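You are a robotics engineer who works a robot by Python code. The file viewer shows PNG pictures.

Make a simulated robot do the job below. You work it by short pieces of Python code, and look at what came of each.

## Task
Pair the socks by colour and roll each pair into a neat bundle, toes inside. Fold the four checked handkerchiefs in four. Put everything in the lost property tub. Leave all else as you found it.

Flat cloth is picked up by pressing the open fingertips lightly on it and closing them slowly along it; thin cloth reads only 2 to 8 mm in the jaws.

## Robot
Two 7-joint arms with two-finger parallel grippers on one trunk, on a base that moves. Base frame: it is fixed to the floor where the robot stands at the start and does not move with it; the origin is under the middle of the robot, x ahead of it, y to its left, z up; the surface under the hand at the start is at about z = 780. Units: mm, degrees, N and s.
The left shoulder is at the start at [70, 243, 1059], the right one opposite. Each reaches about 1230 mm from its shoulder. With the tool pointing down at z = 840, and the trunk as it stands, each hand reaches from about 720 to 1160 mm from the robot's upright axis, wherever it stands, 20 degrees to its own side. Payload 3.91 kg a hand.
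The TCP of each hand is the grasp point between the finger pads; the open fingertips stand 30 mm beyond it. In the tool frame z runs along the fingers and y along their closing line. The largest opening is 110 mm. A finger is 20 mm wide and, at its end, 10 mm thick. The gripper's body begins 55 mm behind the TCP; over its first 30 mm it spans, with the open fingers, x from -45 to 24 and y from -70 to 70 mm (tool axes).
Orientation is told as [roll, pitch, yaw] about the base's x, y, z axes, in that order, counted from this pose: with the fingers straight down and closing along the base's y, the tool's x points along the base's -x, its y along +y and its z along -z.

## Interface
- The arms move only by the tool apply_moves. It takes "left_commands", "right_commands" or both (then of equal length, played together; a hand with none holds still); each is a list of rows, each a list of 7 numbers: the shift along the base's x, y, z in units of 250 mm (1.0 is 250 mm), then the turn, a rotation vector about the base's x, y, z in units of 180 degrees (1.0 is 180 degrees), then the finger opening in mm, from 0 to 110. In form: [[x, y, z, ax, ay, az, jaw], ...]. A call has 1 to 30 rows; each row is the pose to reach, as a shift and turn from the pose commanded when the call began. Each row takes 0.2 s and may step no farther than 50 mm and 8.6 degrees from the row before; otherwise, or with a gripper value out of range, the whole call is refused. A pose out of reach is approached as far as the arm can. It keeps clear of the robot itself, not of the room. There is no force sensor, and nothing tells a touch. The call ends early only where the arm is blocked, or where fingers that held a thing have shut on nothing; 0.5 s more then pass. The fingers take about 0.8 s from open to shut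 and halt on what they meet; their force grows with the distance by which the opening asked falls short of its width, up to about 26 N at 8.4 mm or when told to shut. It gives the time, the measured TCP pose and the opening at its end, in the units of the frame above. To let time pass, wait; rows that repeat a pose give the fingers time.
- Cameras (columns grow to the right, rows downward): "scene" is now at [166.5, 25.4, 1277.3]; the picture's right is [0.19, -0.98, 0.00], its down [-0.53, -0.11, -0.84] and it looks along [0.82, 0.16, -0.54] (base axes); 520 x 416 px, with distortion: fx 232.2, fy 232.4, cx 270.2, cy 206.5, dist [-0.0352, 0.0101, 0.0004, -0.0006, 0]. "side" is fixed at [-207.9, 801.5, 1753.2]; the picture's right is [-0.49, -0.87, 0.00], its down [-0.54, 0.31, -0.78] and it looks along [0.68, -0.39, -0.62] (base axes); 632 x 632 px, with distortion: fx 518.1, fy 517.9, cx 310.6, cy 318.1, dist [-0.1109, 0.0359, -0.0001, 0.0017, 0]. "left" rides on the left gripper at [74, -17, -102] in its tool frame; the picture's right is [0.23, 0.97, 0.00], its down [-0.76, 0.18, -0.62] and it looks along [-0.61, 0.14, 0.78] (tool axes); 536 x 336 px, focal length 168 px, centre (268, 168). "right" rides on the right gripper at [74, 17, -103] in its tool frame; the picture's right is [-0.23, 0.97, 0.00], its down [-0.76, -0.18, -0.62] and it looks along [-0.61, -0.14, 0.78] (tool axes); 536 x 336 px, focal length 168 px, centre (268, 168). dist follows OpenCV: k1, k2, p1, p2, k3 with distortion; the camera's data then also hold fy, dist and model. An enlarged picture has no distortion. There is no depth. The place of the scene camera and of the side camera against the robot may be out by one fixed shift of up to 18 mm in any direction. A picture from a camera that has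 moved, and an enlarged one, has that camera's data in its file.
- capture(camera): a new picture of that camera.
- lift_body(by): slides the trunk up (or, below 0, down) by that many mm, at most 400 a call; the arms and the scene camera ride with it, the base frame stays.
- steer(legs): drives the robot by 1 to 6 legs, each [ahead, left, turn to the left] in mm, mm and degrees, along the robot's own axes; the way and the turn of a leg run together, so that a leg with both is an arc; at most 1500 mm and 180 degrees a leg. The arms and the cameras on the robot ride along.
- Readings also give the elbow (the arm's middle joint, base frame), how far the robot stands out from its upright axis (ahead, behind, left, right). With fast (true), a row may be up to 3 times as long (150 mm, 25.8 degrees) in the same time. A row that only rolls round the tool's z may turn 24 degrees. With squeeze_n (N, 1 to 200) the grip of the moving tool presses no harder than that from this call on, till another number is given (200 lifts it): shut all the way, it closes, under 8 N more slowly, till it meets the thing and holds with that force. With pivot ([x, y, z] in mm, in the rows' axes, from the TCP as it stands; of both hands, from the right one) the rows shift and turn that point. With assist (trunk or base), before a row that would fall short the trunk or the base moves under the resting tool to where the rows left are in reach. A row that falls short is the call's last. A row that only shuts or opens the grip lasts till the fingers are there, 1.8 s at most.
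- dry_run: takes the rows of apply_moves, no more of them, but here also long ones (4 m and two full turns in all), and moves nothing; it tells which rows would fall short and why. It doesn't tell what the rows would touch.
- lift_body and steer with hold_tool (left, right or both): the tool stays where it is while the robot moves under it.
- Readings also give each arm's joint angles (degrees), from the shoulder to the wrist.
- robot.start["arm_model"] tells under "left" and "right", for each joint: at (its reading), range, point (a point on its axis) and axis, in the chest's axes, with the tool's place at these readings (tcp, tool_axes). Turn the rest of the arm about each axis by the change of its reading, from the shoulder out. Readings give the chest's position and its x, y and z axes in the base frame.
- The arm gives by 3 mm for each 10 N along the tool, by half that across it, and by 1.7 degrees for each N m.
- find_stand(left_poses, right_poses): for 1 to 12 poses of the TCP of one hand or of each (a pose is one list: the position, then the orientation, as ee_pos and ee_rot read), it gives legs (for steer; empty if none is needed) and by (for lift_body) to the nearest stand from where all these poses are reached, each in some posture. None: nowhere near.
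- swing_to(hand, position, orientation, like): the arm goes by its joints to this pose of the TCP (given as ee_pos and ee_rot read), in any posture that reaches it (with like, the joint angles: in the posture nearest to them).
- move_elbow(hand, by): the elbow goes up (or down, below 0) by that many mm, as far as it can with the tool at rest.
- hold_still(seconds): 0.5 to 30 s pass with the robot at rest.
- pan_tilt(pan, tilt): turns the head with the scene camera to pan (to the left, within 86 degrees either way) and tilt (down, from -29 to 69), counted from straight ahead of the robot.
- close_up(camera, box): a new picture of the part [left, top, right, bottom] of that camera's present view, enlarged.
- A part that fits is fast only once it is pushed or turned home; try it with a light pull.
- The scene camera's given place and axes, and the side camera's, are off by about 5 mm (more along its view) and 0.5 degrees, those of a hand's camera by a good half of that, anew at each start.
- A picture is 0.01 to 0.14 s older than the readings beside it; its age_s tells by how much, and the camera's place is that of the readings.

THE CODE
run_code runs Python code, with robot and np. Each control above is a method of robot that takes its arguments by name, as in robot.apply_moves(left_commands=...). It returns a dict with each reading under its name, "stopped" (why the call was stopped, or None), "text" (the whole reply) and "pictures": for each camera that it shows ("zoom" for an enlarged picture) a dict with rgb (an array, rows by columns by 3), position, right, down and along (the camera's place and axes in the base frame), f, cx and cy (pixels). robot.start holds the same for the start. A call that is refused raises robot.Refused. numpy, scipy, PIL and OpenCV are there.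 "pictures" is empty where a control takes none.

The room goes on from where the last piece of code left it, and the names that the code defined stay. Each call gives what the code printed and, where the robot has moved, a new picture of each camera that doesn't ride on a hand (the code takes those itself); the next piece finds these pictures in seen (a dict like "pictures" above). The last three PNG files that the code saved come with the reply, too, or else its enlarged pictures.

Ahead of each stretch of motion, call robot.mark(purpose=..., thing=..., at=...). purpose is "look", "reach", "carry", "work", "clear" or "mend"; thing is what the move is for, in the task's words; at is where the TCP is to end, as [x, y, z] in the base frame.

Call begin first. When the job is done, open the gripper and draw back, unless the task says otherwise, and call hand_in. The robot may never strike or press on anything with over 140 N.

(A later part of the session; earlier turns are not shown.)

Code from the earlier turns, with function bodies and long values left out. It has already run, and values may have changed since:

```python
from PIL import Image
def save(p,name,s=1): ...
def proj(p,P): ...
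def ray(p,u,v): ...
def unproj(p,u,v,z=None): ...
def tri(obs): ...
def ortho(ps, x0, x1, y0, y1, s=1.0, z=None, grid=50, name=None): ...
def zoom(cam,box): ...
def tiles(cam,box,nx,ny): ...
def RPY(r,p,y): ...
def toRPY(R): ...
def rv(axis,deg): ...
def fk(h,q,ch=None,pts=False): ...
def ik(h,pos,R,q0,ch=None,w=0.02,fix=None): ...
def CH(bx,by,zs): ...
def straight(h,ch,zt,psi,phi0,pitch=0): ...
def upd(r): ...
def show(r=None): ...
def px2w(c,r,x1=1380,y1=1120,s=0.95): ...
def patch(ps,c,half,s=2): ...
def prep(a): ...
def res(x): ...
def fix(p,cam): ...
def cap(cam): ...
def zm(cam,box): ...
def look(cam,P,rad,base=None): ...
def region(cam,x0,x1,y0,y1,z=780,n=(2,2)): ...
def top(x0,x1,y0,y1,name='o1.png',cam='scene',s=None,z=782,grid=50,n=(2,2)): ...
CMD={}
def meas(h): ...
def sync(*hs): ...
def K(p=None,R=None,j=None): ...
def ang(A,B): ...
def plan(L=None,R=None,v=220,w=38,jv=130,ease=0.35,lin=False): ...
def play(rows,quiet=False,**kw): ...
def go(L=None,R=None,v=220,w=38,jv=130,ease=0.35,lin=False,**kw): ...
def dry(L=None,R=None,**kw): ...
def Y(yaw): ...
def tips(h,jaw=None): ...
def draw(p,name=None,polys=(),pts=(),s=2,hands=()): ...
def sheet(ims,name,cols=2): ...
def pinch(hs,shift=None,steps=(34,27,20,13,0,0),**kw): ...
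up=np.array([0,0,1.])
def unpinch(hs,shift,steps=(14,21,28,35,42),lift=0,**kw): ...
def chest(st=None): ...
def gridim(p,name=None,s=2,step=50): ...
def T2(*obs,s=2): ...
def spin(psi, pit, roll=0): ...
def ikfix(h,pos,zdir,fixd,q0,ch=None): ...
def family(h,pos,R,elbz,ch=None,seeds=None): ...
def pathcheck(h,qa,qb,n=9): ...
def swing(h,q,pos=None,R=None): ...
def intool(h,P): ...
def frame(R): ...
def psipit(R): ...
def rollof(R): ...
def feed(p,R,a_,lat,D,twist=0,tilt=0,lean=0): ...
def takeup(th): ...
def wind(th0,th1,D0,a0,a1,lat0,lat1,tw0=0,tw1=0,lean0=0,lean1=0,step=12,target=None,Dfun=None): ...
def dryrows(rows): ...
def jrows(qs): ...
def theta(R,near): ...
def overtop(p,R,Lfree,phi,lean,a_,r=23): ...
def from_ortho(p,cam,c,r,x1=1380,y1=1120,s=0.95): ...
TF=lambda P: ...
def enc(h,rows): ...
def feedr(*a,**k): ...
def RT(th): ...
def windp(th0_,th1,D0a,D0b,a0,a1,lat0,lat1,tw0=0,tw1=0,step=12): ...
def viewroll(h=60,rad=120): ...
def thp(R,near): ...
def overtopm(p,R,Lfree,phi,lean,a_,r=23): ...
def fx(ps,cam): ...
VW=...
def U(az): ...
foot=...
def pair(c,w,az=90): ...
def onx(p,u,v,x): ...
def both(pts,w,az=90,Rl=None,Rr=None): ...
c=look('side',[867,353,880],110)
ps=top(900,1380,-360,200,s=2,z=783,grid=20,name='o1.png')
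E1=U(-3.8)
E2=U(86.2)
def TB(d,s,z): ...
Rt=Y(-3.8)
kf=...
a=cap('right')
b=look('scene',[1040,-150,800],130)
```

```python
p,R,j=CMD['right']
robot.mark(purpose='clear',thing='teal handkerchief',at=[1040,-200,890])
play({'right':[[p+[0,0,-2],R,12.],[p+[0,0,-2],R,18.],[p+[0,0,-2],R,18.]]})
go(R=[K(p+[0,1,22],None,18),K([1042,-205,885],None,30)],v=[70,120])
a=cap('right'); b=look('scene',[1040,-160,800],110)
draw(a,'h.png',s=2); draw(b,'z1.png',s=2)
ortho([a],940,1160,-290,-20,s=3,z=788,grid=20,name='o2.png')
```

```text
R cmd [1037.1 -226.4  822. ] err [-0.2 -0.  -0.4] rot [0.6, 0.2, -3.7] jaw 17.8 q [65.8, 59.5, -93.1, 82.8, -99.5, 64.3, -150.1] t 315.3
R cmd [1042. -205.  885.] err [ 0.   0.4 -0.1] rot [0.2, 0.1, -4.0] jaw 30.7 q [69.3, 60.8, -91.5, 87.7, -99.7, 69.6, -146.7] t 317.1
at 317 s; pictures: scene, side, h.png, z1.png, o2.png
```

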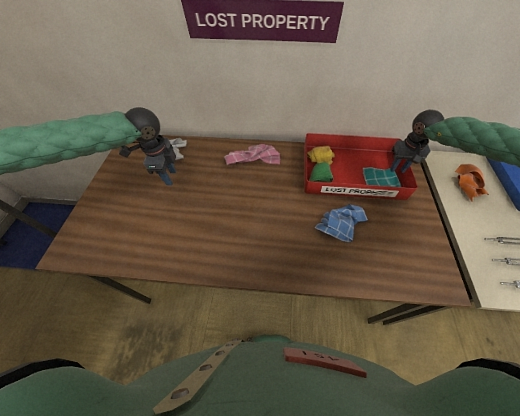

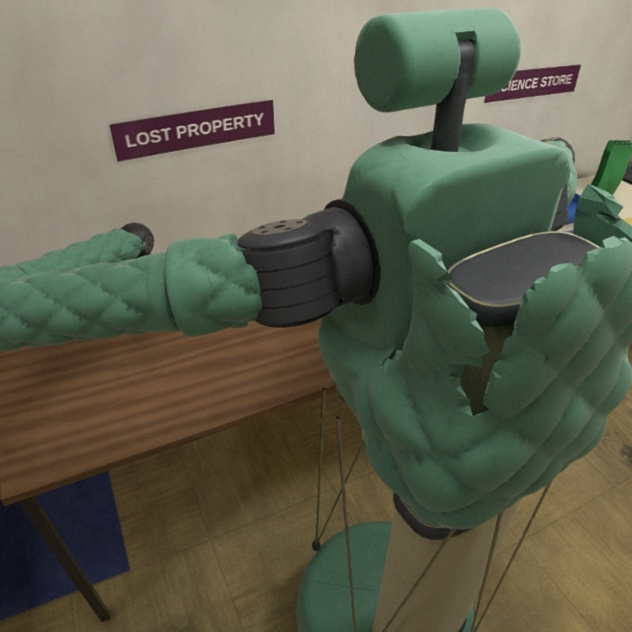

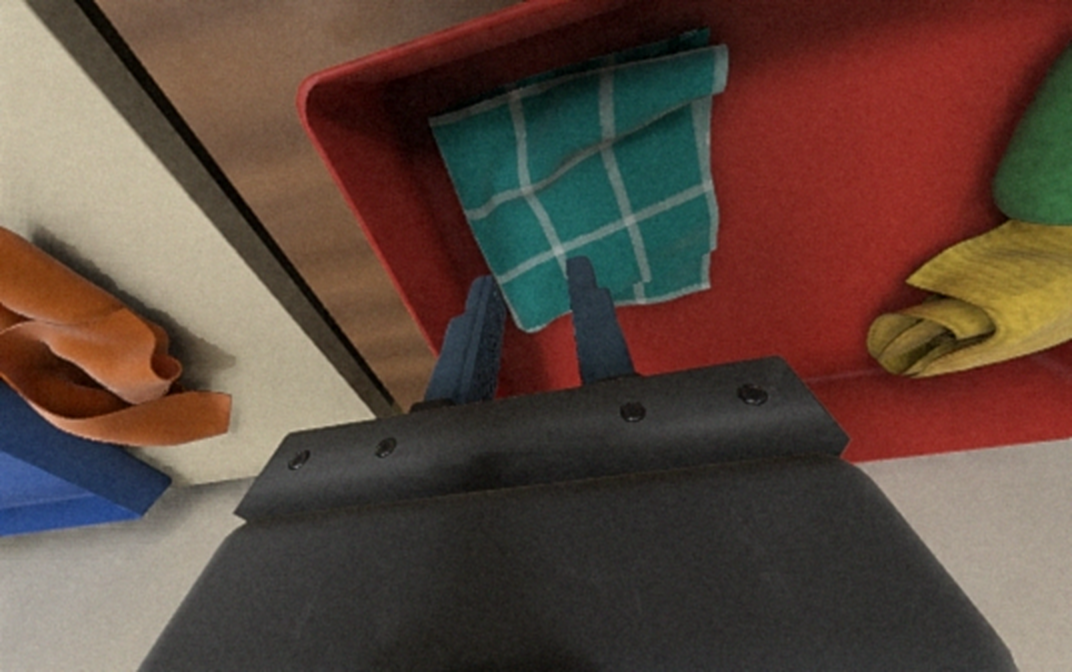

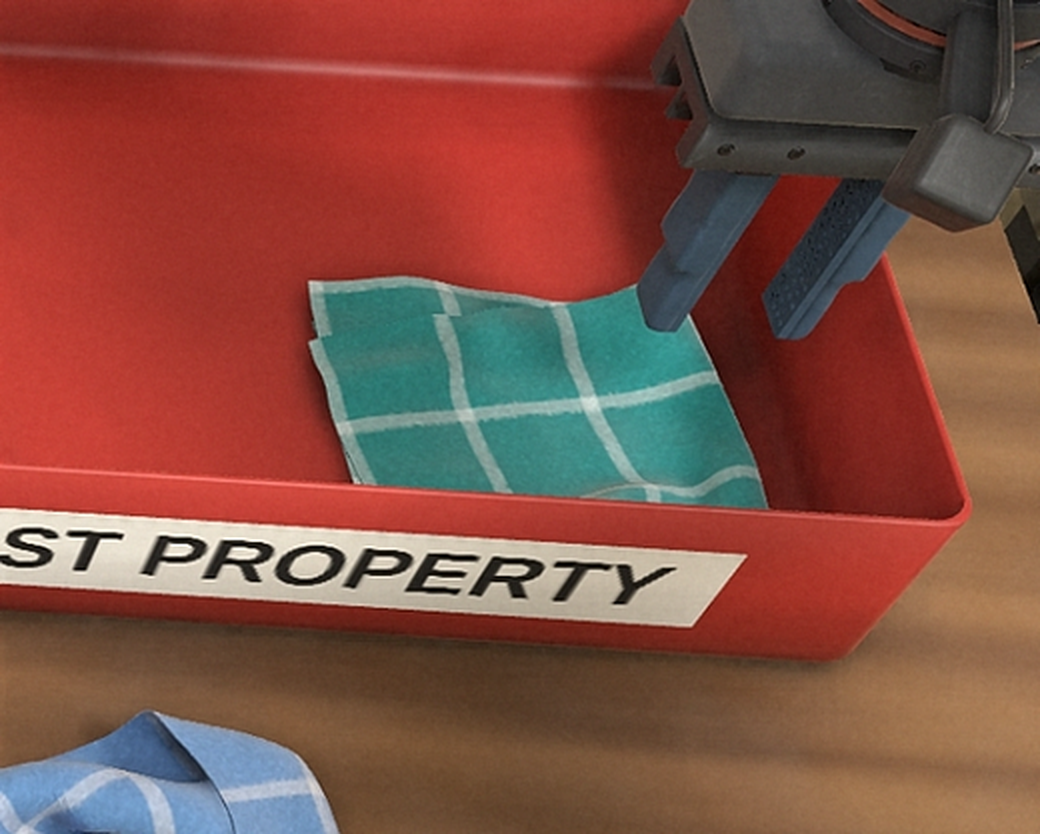

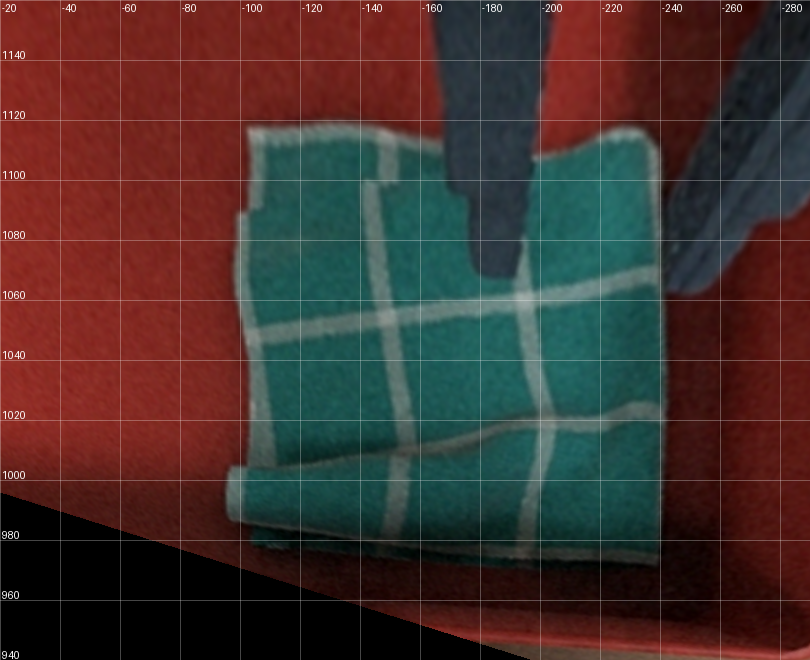

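```python
Zb=look('scene',[845,30,790],100)
draw(Zb,'z1.png',s=2)
ortho([Zb],740,960,-110,170,s=4,z=784,grid=20,name='o2.png')
ims=[]
for k,v in VW.items():
    vs=v if isinstance(v,list) else [v]
    for i,q in enumerate(vs):
        uv=proj(q,np.array([[823,131,785],[860,-70,785]])); h,w=q['rgb'].shape[:2]
        print(k,i,np.round(q['position']),round(q['f']),np.round(uv).tolist(),(w,h))
```

```text
S0 0 [ 185.   29. 1281.] 232 [[276.0, 224.0], [335.0, 225.0]] (520, 416)
S0 1 [ 185.   29. 1281.] 888 [[1092.0, 341.0], [1316.0, 343.0]] (520, 417)
S0 2 [ 185.   29. 1281.] 885 [[1088.0, -51.0], [1312.0, -49.0]] (520, 417)
S0 3 [ 185.   29. 1281.] 900 [[654.0, 342.0], [881.0, 344.0]] (520, 417)
S0 4 [ 185.   29. 1281.] 891 [[652.0, -50.0], [876.0, -48.0]] (520, 417)
S0 5 [ 185.   29. 1281.] 908 [[192.0, 342.0], [421.0, 344.0]] (520, 417)
S0 6 [ 185.   29. 1281.] 898 [[192.0, -51.0], [419.0, -48.0]] (520, 417)
S0 7 [ 185.   29. 1281.] 893 [[-269.0, 341.0], [-43.0, 343.0]] (520, 417)
S0 8 [ 185.   29. 1281.] 884 [[-265.0, -50.0], [-41.0, -48.0]] (520, 417)
sd 0 [-202.  803. 1760.] 518 [[336.0, 319.0], [383.0, 293.0]] (632, 632)
sd 1 [-202.  803. 1760.] 1662 [[1128.0, 456.0], [1278.0, 373.0]] (632, 632)
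sd 2 [-202.  803. 1760.] 1639 [[1121.0, -61.0], [1269.0, -142.0]] (632, 632)
sd 3 [-202.  803. 1760.] 1738 [[542.0, 458.0], [699.0, 372.0]] (632, 632)
sd 4 [-202.  803. 1760.] 1722 [[541.0, -69.0], [697.0, -154.0]] (632, 632)
sd 5 [-202.  803. 1760.] 1707 [[-68.0, 457.0], [87.0, 372.0]] (632, 632)
sd 6 [-202.  803. 1760.] 1689 [[-67.0, -66.0], [86.0, -149.0]] (632, 632)
R0 0 [ 637.   57. 1109.] 168 [[324.0, 133.0], [239.0, 164.0]] (536, 336)
R0 1 [ 637.   57. 1109.] 475 [[914.0, 376.0], [676.0, 463.0]] (536, 336)
R0 2 [ 637.   57. 1109.] 471 [[906.0, 56.0], [670.0, 143.0]] (536, 336)
R0 3 [ 637.   57. 1109.] 475 [[613.0, 376.0], [375.0, 463.0]] (536, 336)
R0 4 [ 637.   57. 1109.] 471 [[610.0, 56.0], [374.0, 143.0]] (536, 336)
R0 5 [ 637.   57. 1109.] 475 [[239.0, 376.0], [1.0, 463.0]] (536, 336)
R0 6 [ 637.   57. 1109.] 471 [[239.0, 56.0], [3.0, 143.0]] (536, 336)
R0 7 [ 637.   57. 1109.] 475 [[-63.0, 376.0], [-302.0, 463.0]] (536, 336)
R0 8 [ 637.   57. 1109.] 471 [[-58.0, 56.0], [-295.0, 143.0]] (536, 336)
S1 0 [ 377.  433. 1537.] 232 [[350.0, 218.0], [400.0, 210.0]] (520, 416)
S1 1 [ 377.  433. 1537.] 936 [[1181.0, 456.0], [1385.0, 425.0]] (520, 417)
S1 2 [ 377.  433. 1537.] 938 [[1182.0, 64.0], [1386.0, 33.0]] (520, 417)
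S1 3 [ 377.  433. 1537.] 950 [[735.0, 457.0], [942.0, 425.0]] (520, 417)
S1 4 [ 377.  433. 1537.] 951 [[735.0, 64.0], [942.0, 33.0]] (520, 417)
S1 5 [ 377.  433. 1537.] 944 [[279.0, 457.0], [484.0, 425.0]] (520, 417)
S1 6 [ 377.  433. 1537.] 946 [[279.0, 64.0], [485.0, 33.0]] (520, 417)
S1 7 [ 377.  433. 1537.] 930 [[-176.0, 456.0], [26.0, 425.0]] (520, 417)
S1 8 [ 377.  433. 1537.] 932 [[-177.0, 64.0], [26.0, 33.0]] (520, 417)
R1 0 [ 851.  488. 1409.] 168 [[156.0, 56.0], [111.0, 84.0]] (536, 336)
R1 1 [ 851.  488. 1409.] 475 [[439.0, 157.0], [312.0, 238.0]] (536, 336)
R1 2 [ 851.  488. 1409.] 471 [[435.0, -160.0], [310.0, -81.0]] (536, 336)
R1 3 [ 851.  488. 1409.] 475 [[138.0, 157.0], [12.0, 238.0]] (536, 336)
R1 4 [ 851.  488. 1409.] 471 [[139.0, -160.0], [14.0, -81.0]] (536, 336)
R1 5 [ 851.  488. 1409.] 475 [[-236.0, 157.0], [-363.0, 238.0]] (536, 336)
R1 6 [ 851.  488. 1409.] 471 [[-232.0, -160.0], [-357.0, -81.0]] (536, 336)
R1 7 [ 851.  488. 1409.] 475 [[-538.0, 157.0], [-665.0, 238.0]] (536, 336)
R1 8 [ 851.  488. 1409.] 471 [[-529.0, -160.0], [-655.0, -81.0]] (536, 336)
L1 0 [ 766.  976. 1352.] 168 [[-128.0, -52.0], [-236.0, -62.0]] (536, 336)
L1 1 [ 766.  976. 1352.] 475 [[-362.0, -147.0], [-666.0, -174.0]] (536, 336)
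L1 2 [ 766.  976. 1352.] 471 [[-359.0, -463.0], [-661.0, -489.0]] (536, 336)
L1 3 [ 766.  976. 1352.] 475 [[-662.0, -147.0], [-967.0, -174.0]] (536, 336)
L1 4 [ 766.  976. 1352.] 471 [[-655.0, -463.0], [-957.0, -489.0]] (536, 336)
L1 5 [ 766.  976. 1352.] 475 [[-1037.0, -147.0], [-1341.0, -174.0]] (536, 336)
L1 6 [ 766.  976. 1352.] 471 [[-1026.0, -463.0], [-1328.0, -489.0]] (536, 336)
L1 7 [ 766.  976. 1352.] 475 [[-1339.0, -147.0], [-1644.0, -174.0]] (536, 336)
L1 8 [ 766.  976. 1352.] 471 [[-1323.0, -463.0], [-1626.0, -489.0]] (536, 336)
at 317 s; pictures: z1.png, o2.png
```

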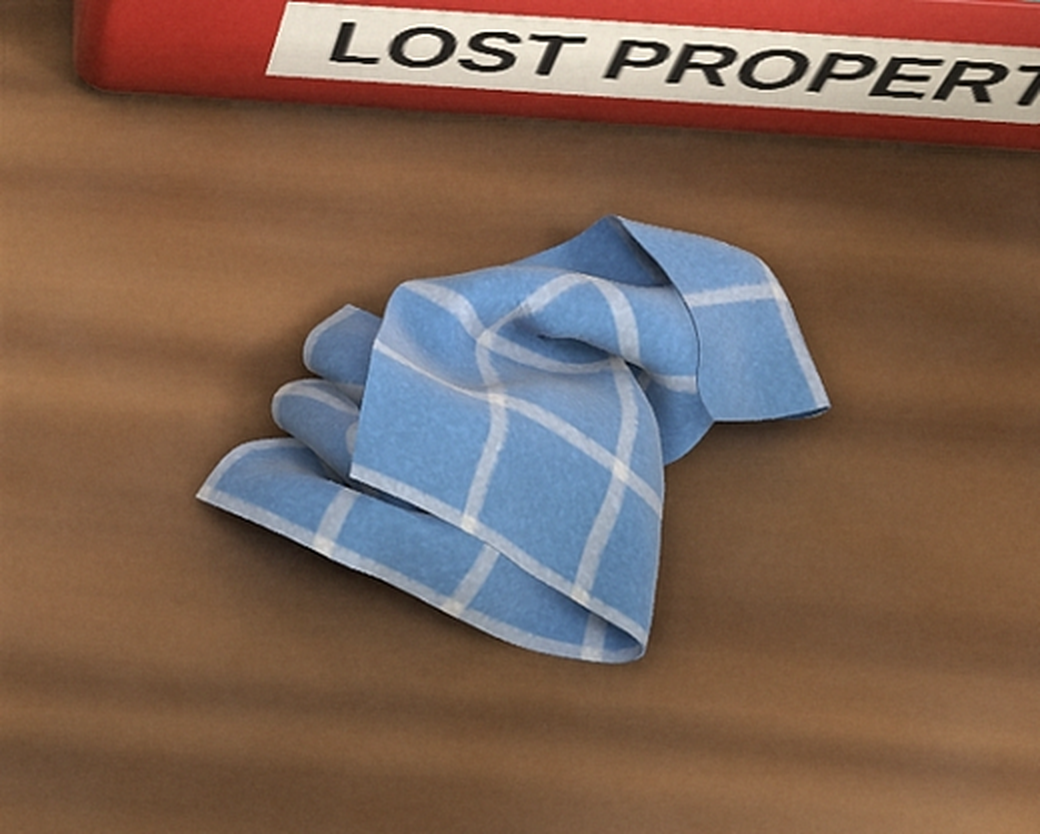

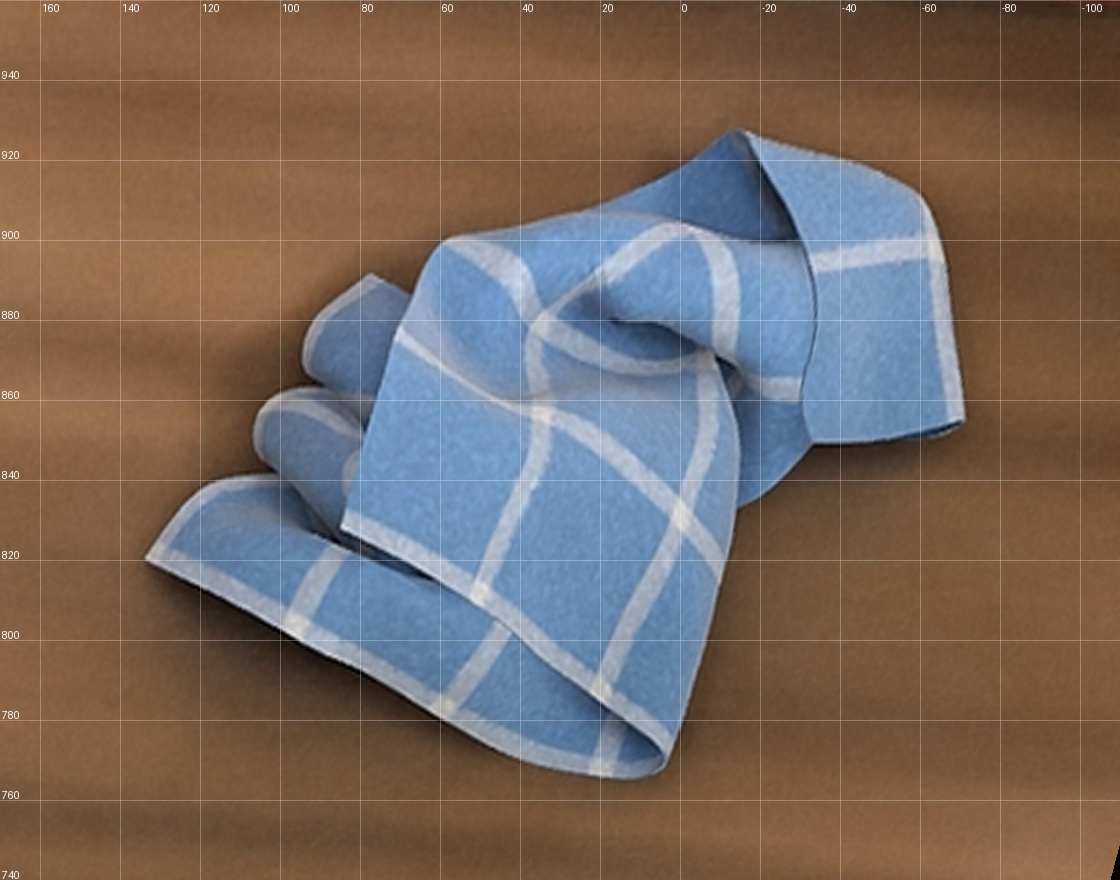

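```python
def crop(q,P,rad,size=520):
    P=np.array(P,float); uv=proj(q,P); r=rad*q['f']/((P-q['position'])@q['along'])
    im=Image.fromarray(q['rgb']).transform((size,size),Image.EXTENT,(uv[0]-r,uv[1]-r,uv[0]+r,uv[1]+r),Image.BICUBIC)
    d=dict(q); k=size/(2*r); d['rgb']=np.array(im); d['f']=q['f']*k; d['cx']=(q['cx']-uv[0]+r)*k; d['cy']=(q['cy']-uv[1]+r)*k
    if 'fy' in d: d['fy']=q['fy']*k
    return d
Pb=[845,30,795]
V=[crop(VW['S0'][5],Pb,120),crop(VW['sd'][3],Pb,120),crop(VW['R0'][4],Pb,120),crop(VW['R1'][1],Pb,120)]
sheet(V,'z1.png',2)
```

```text
at 317 s; pictures: z1.png
```

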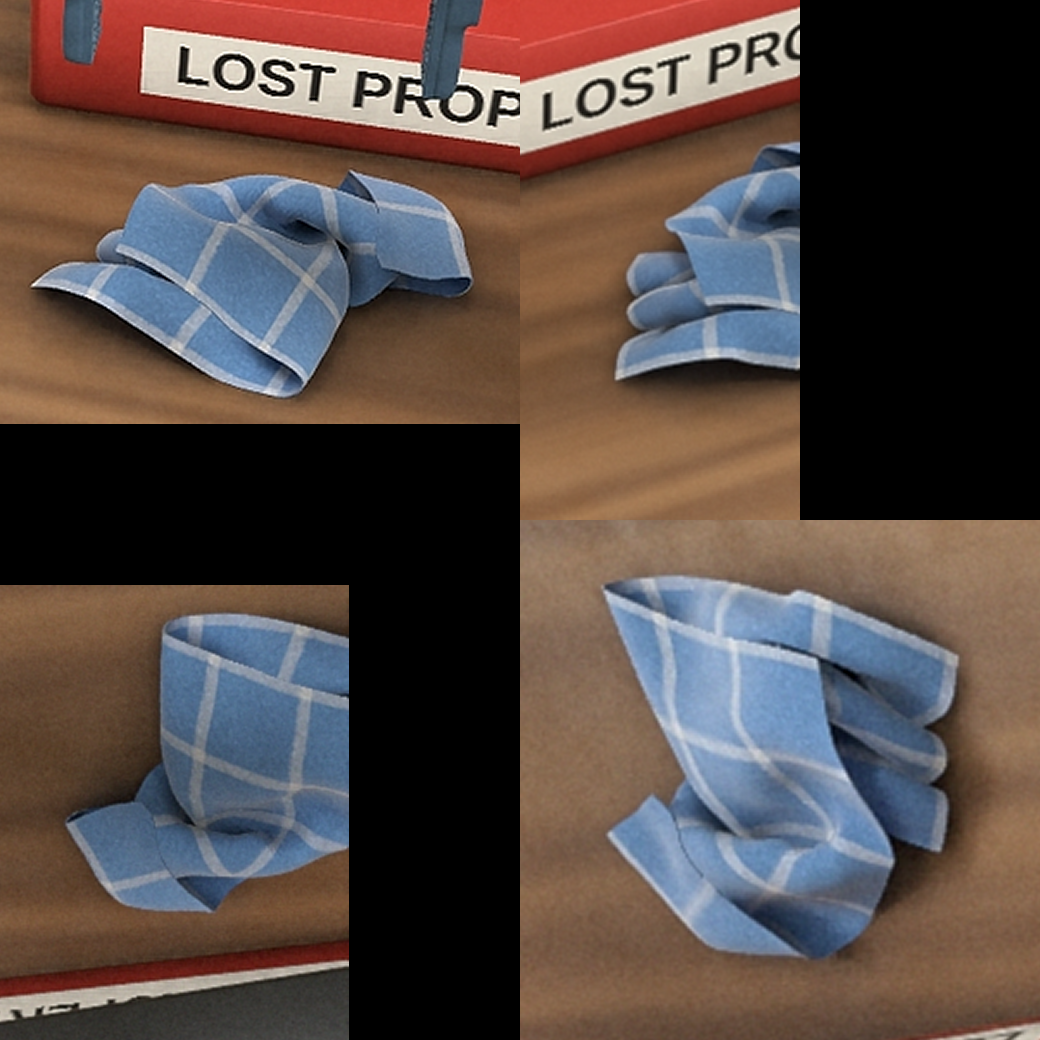

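```python
L=[K([915,480,930],Y(-58)),K([875,265,870],Y(-25),42)]
R=[K([1010,-170,930],Y(-12)),K([915,-90,935],Y(-25),42)]
dry(L,R,w=45)
robot.mark(purpose='reach',thing='blue handkerchief',at=[875,265,870])
go(L,R,w=45)
Lb=look('left',[845,90,795],70); Rb=look('right',[860,60,795],80); Zb=look('scene',[845,50,790],100)
draw(Lb,'z1.png'); draw(Rb,'z2.png'); draw(Zb,'z3.png')
```

```text
12 rows: every row is in reach
L cmd [875. 265. 870.] err [-0.9 -0.4  0.6] rot [0.0, 0.0, -25.1] jaw 42.5 q [61.6, 27.1, -90.4, 107.7, 61.3, -85.0, 56.2] t 320.7
R cmd [915. -90. 935.] err [-0.4 -0.4  0.3] rot [0.1, 0.0, -25.1] jaw 41.8 q [69.8, 66.3, -91.9, 112.9, -106.3, 74.2, -105.3] t 320.7
at 321 s; pictures: scene, side, z1.png, z2.png, z3.png
```

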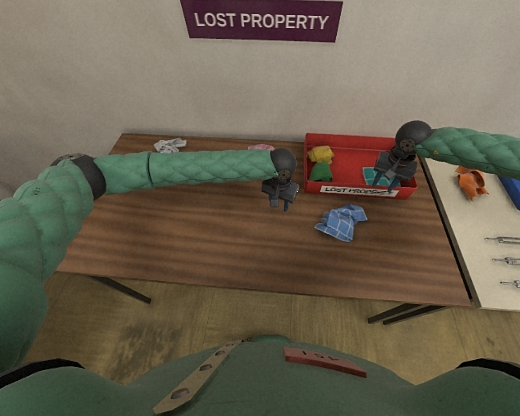

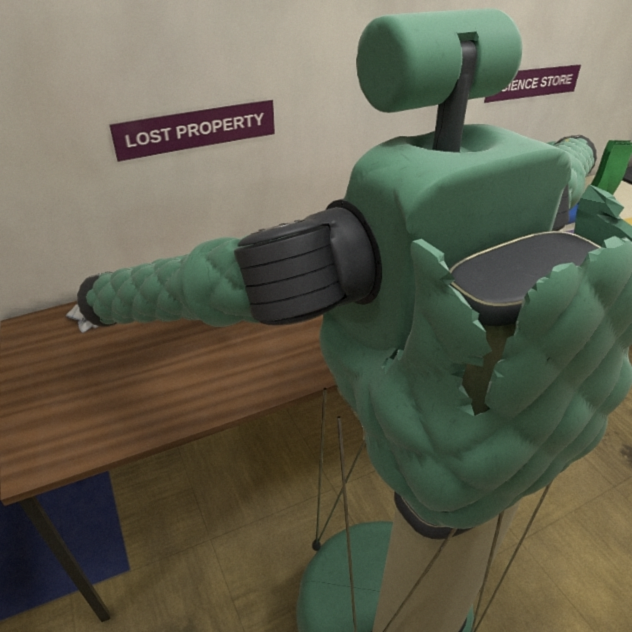

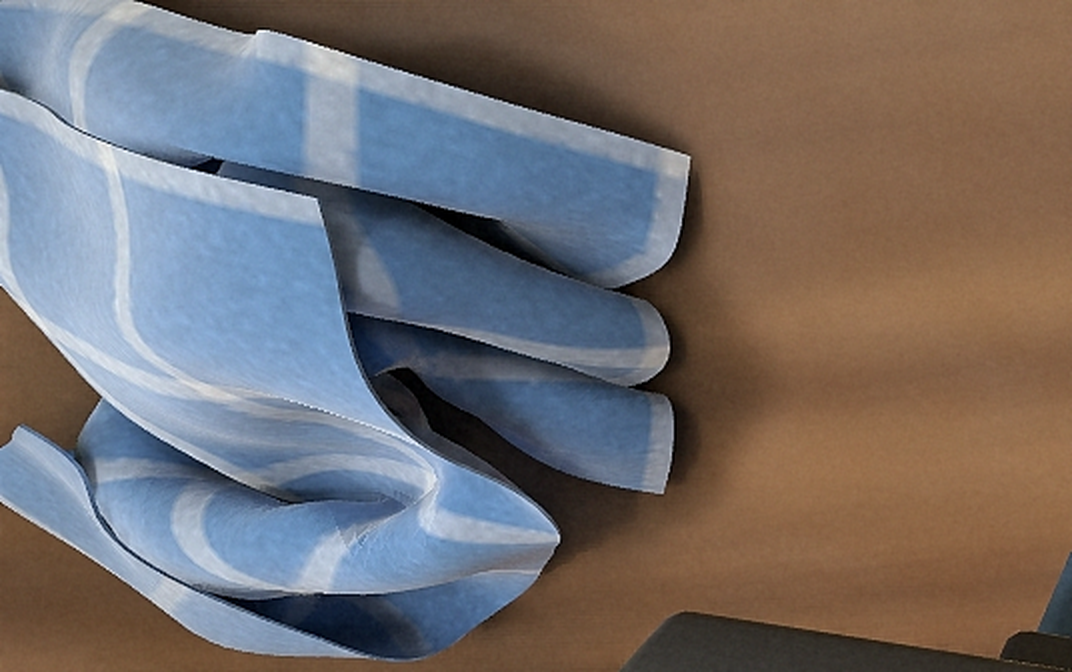

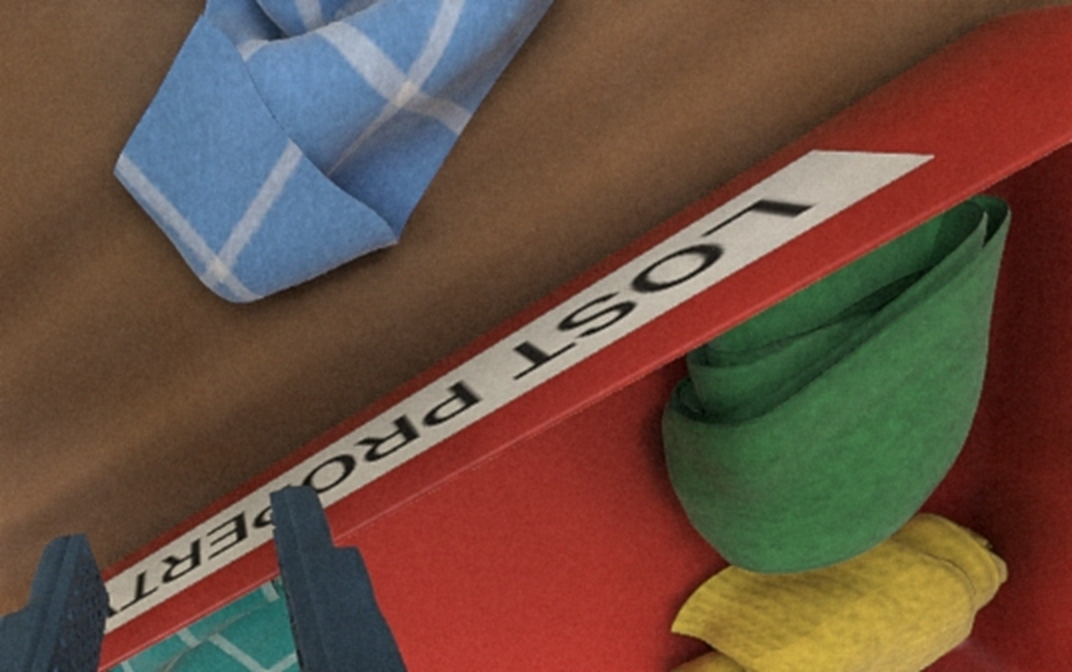

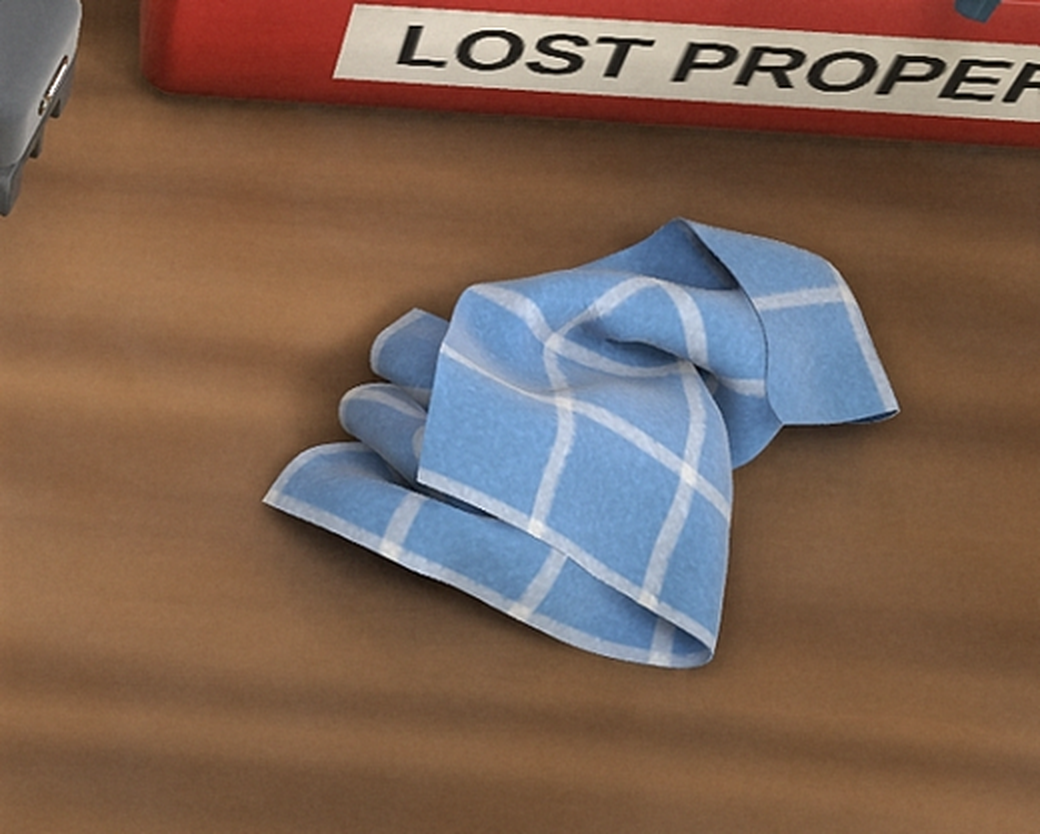

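```python
for n,(l,z) in dict(SS=((690,156),(263,501)),PS=((664,493),(416,309)),T=((318,198),(418,479)),st1=((338,55),(388,552)),bump=((558,540),(470,287)),h1=((640,278),(315,447)),Tst=((108,150),(537,528))).items():
    print(n,T2((Lb,*l),(Zb,*z)))
print('PP',T2((Rb,207,8),(Zb,783,423)), T2((Rb,397,243),(Zb,682,218)), T2((Rb,115,172),(Zb,899,411)))
ortho([Lb],760,940,0,160,s=5,z=790,grid=20,name='o2.png')
```

```text
SS (array([821.7, 133.1, 780.6]), array([0.3, 0.3]))
PS (array([889.7,  78. , 785.8]), array([0.2, 0.2]))
T (array([811.1,  93.1, 814.5]), array([0.6, 0.6]))
st1 (array([793.4, 101.7, 801.1]), array([0.7, 0.7]))
bump (array([887.1,  64.8, 804. ]), array([0.1, 0.1]))
h1 (array([837.8, 116.1, 790. ]), array([1.6, 1.6]))
Tst (array([797.9,  58.2, 808.5]), array([0.9, 0.9]))
PP (array([838.1, -23.8, 805. ]), array([0.8, 0.8])) (array([917.5,  -8.6, 799.7]), array([0.7, 0.7])) (array([848.7, -66.4, 793.7]), array([0., 0.]))
at 321 s; pictures: o2.png
```

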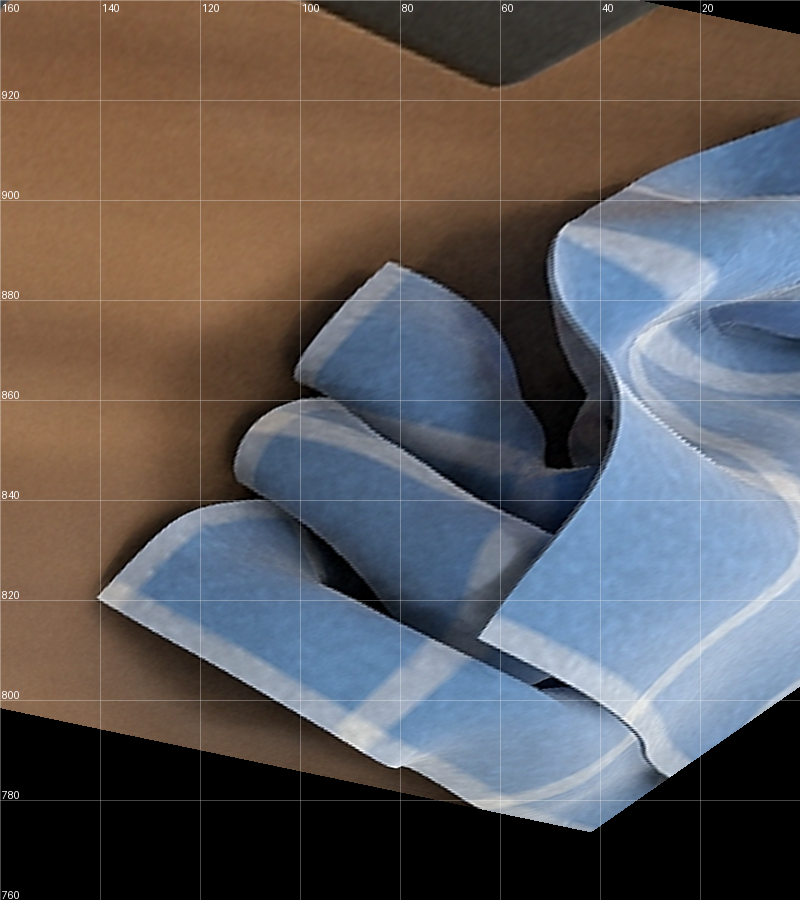

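```python
C=np.array([821.7,133.1,0]); d1=U(-131); d2=U(-41)
P=C+30*d1+6.5*d2
robot.mark(purpose='reach',thing='blue handkerchief',at=[float(P[0]),float(P[1]),809.])
go(L=[K(P+[12,40,862],Y(-37),39),K(P+up*842,Y(-41),38),K(P+up*809.3)],v=[180,110,45])
a=look('left',P+up*785,55); draw(a,'z1.png')
```

```text
L cmd [806.9 106.2 809.3] err [-1.3 -0.9  1.8] rot [0.0, 0.0, -41.3] jaw 38.9 q [58.6, 10.7, -96.3, 99.2, 57.0, -83.8, 50.2] t 323.8
at 324 s; pictures: scene, side, z1.png
```

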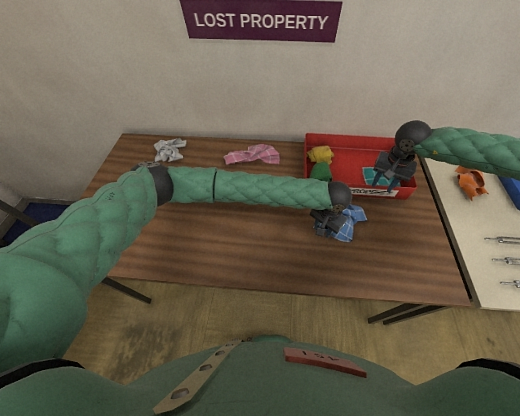

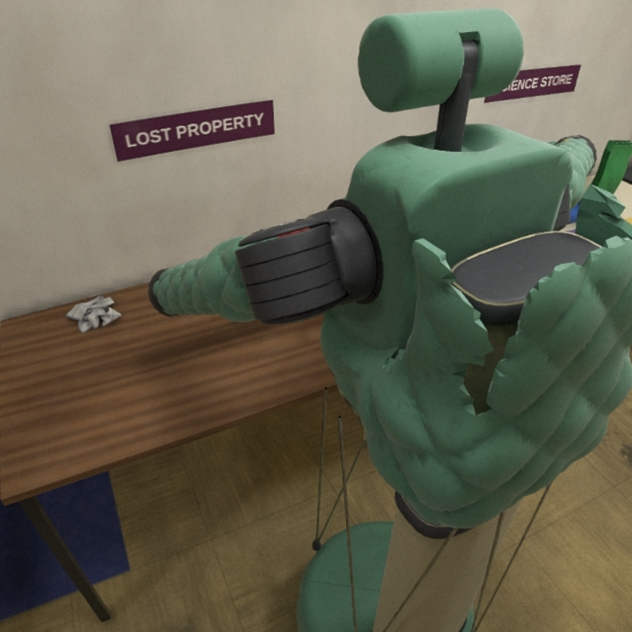

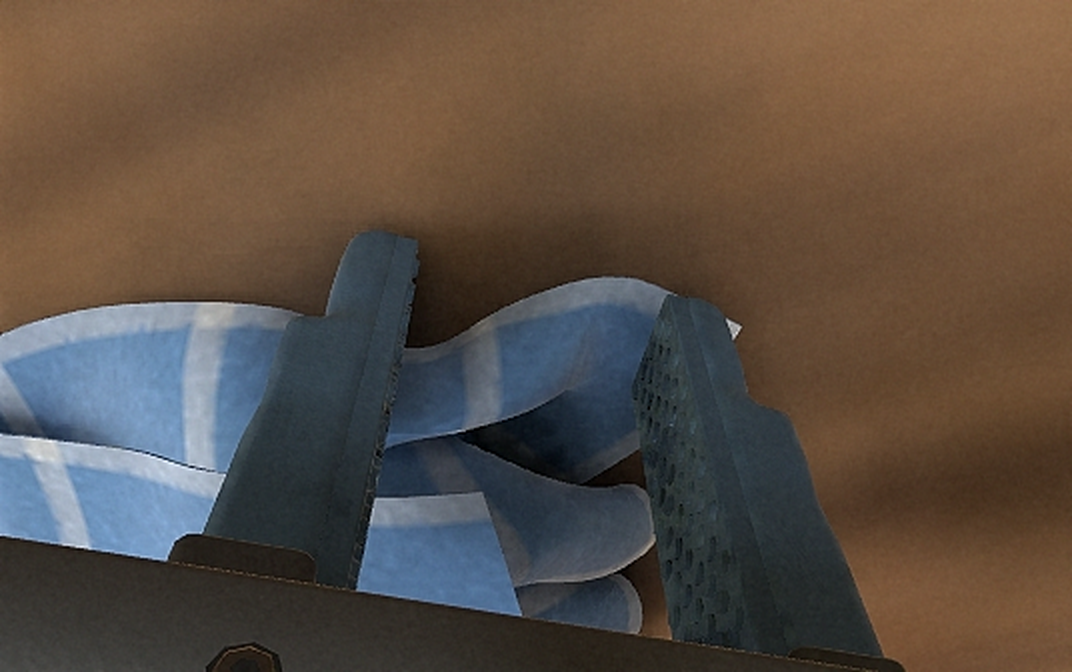

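```python
def loc(Pw,h='left'):
    p,R=meas(h); return np.round(R.T@(Pw-p),1)
for uv in [(410,348),(440,343),(300,315),(670,293),(742,330),(480,316)]:
    print(uv,[loc(unproj(a,uv[0]/2,uv[1]/2,z)) for z in (781.5,786)])
draw(a,'z1.png',hands=['left'])
b=look('scene',P+up*785,50); draw(b,'z2.png',hands=['left'])
```

```text
(410, 348) [array([ -9.7, -18.8,  29.6]), array([ -6.8, -18.8,  25.1])]
(440, 343) [array([ -7.5, -14. ,  29.6]), array([ -4.7, -14.2,  25.1])]
(300, 315) [array([ -7.5, -37.5,  29.6]), array([ -4.7, -36.8,  25.1])]
(670, 293) [array([10.4, 20.8, 29.6]), array([12.6, 19.5, 25.1])]
(742, 330) [array([ 6.6, 34.8, 29.6]), array([ 8.9, 33. , 25.1])]
(480, 316) [array([-0.9, -8.5, 29.6]), array([ 1.7, -8.8, 25.1])]
at 324 s; pictures: z1.png, z2.png
```

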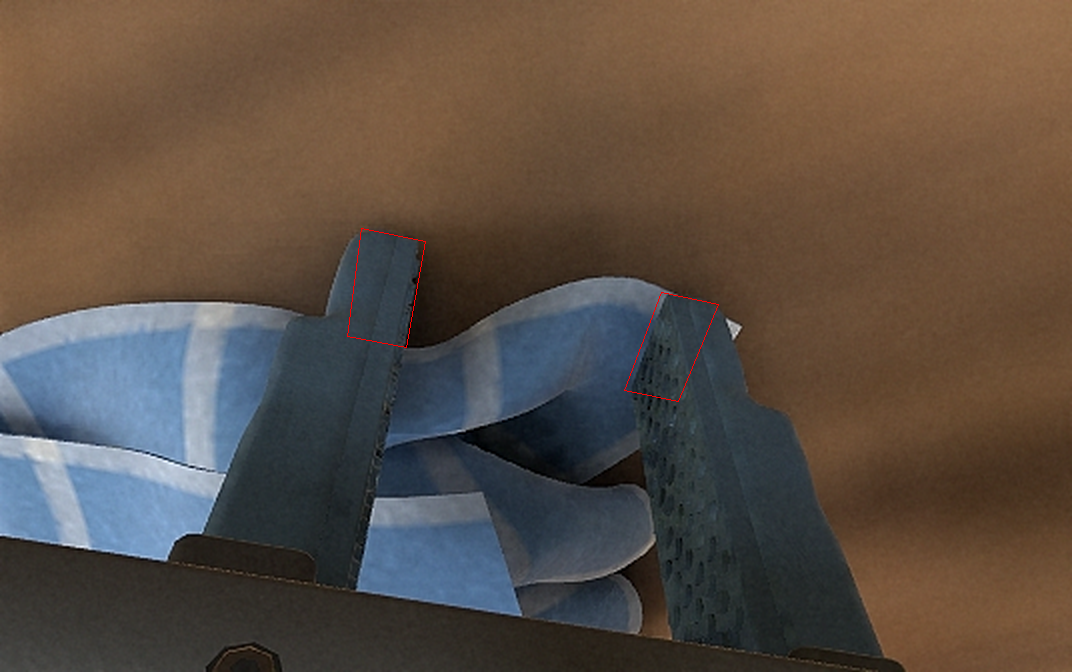

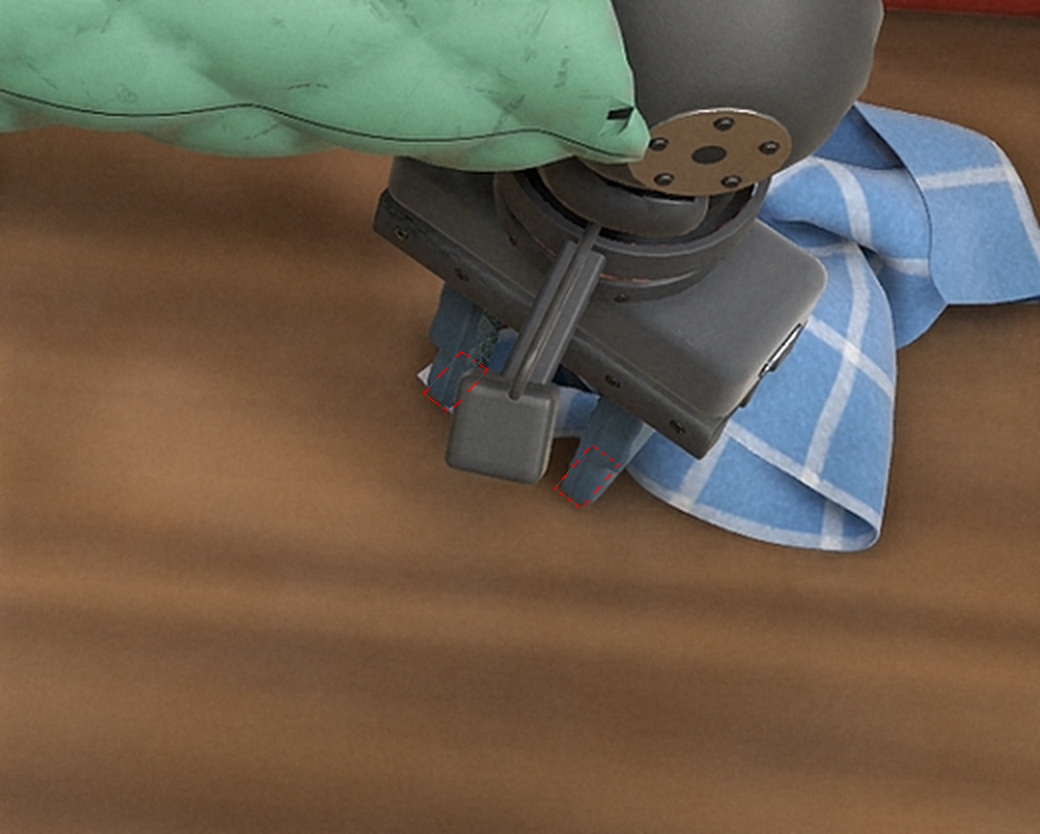

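```python
p,R,j=CMD['left']
robot.mark(purpose='mend',thing='blue handkerchief',at=list(map(float,p+58*U(138))))
go(L=[K(p+58*U(138))],v=60)
a=cap('left'); a2=look('left',p+30*U(138)-up*25,70)
draw(a2,'z1.png',hands=['left'])
ortho([a,a2],720,920,20,220,s=4,z=783,grid=20,name='o2.png')
```

```text
L cmd [763.8 145.  809.3] err [-0.7 -0.2  1.7] rot [0.3, -0.3, -40.9] jaw 36.3 q [57.6, 15.0, -97.9, 106.8, 54.3, -84.5, 54.3] t 326.4
at 326 s; pictures: scene, side, z1.png, o2.png
```

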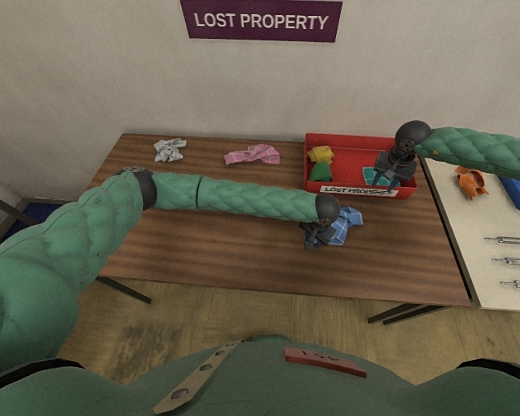

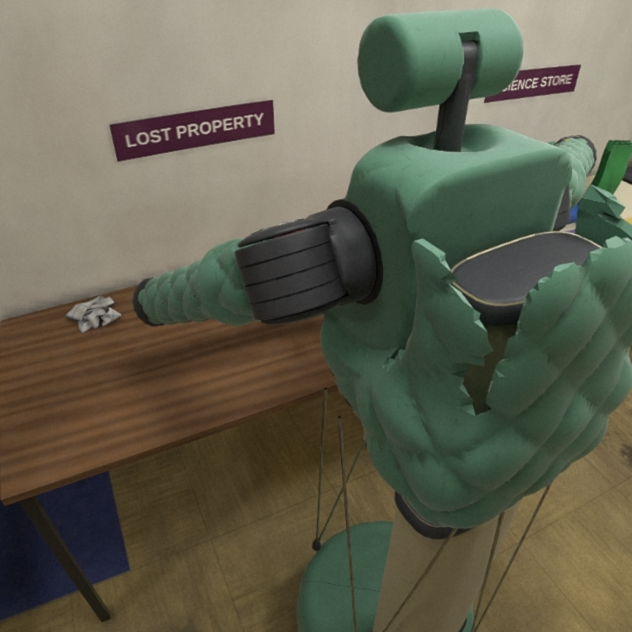

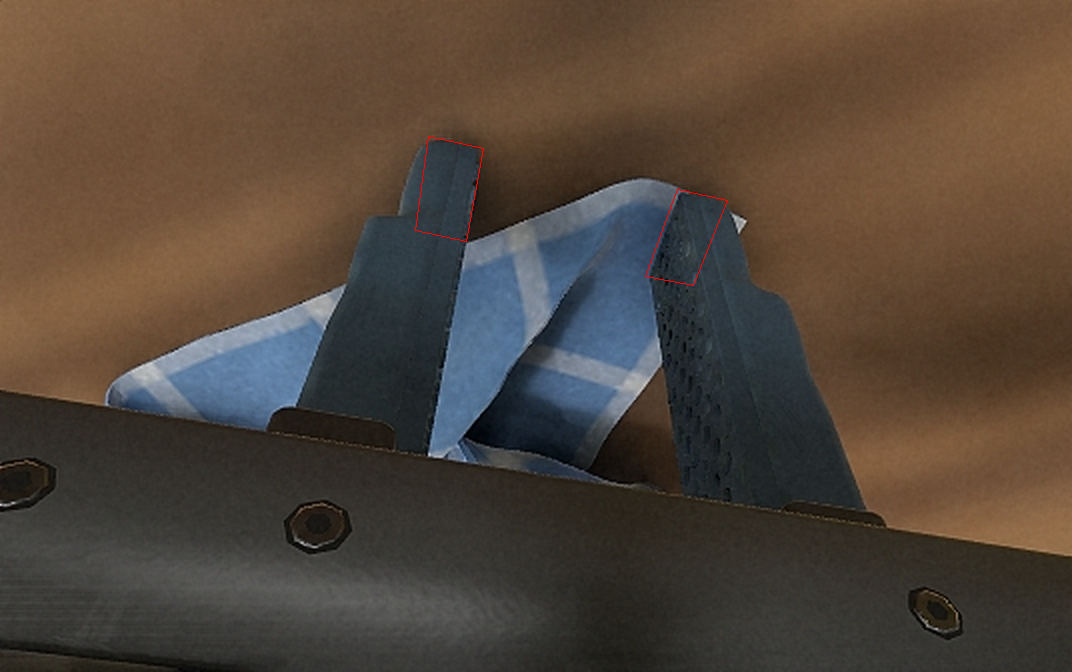

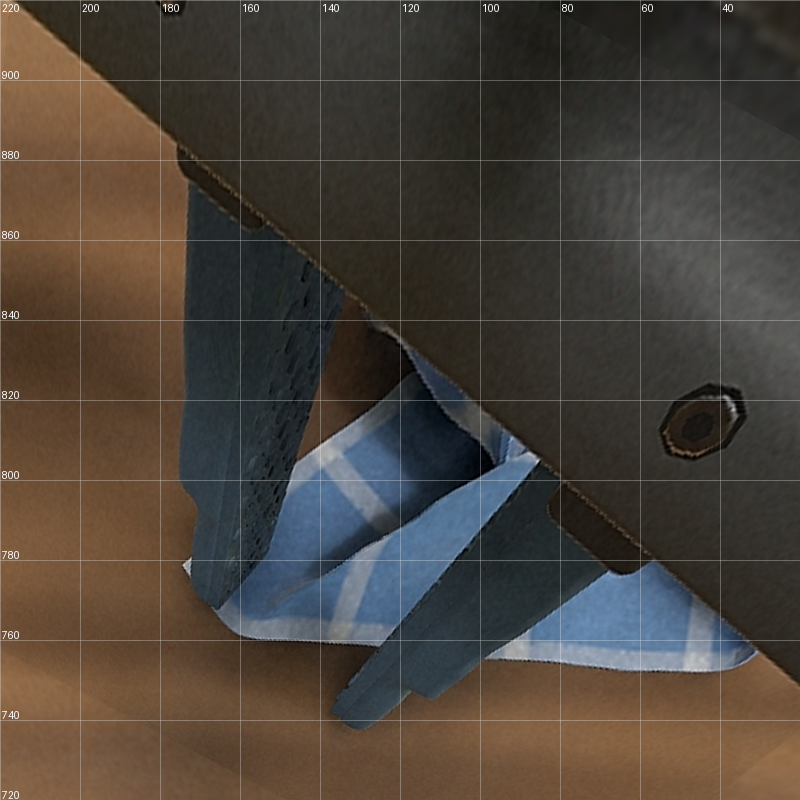

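```python
C=np.array([778,174,0.]); d1=U(-49); d2=U(-139)
P=C+30*d1+6*d2
p,R,j=CMD['left']
kf=[K(p+up*22,None,38),K((p+P)/2*[1,1,0]+up*845,Y(0)),K(P+up*838,Y(41),38)]
dry(L=kf,w=50)
robot.mark(purpose='reach',thing='blue handkerchief',at=[float(P[0]),float(P[1]),809.])
go(L=kf,w=50)
a=cap('left'); a2=look('left',P+up*785,70)
draw(a2,'z1.png',polys=foot('left'))
ortho([a,a2],720,920,20,220,s=4,z=782,grid=20,name='o2.png')
```

```text
16 rows: every row is in reach
L cmd [793.2 147.4 838. ] err [-0.5 -0.3  0.4] rot [0.1, 0.1, 41.2] jaw 39.2 q [46.3, 15.1, -81.3, 106.1, 48.0, -96.6, 125.6] t 330.0
at 330 s; pictures: scene, side, z1.png, o2.png
```

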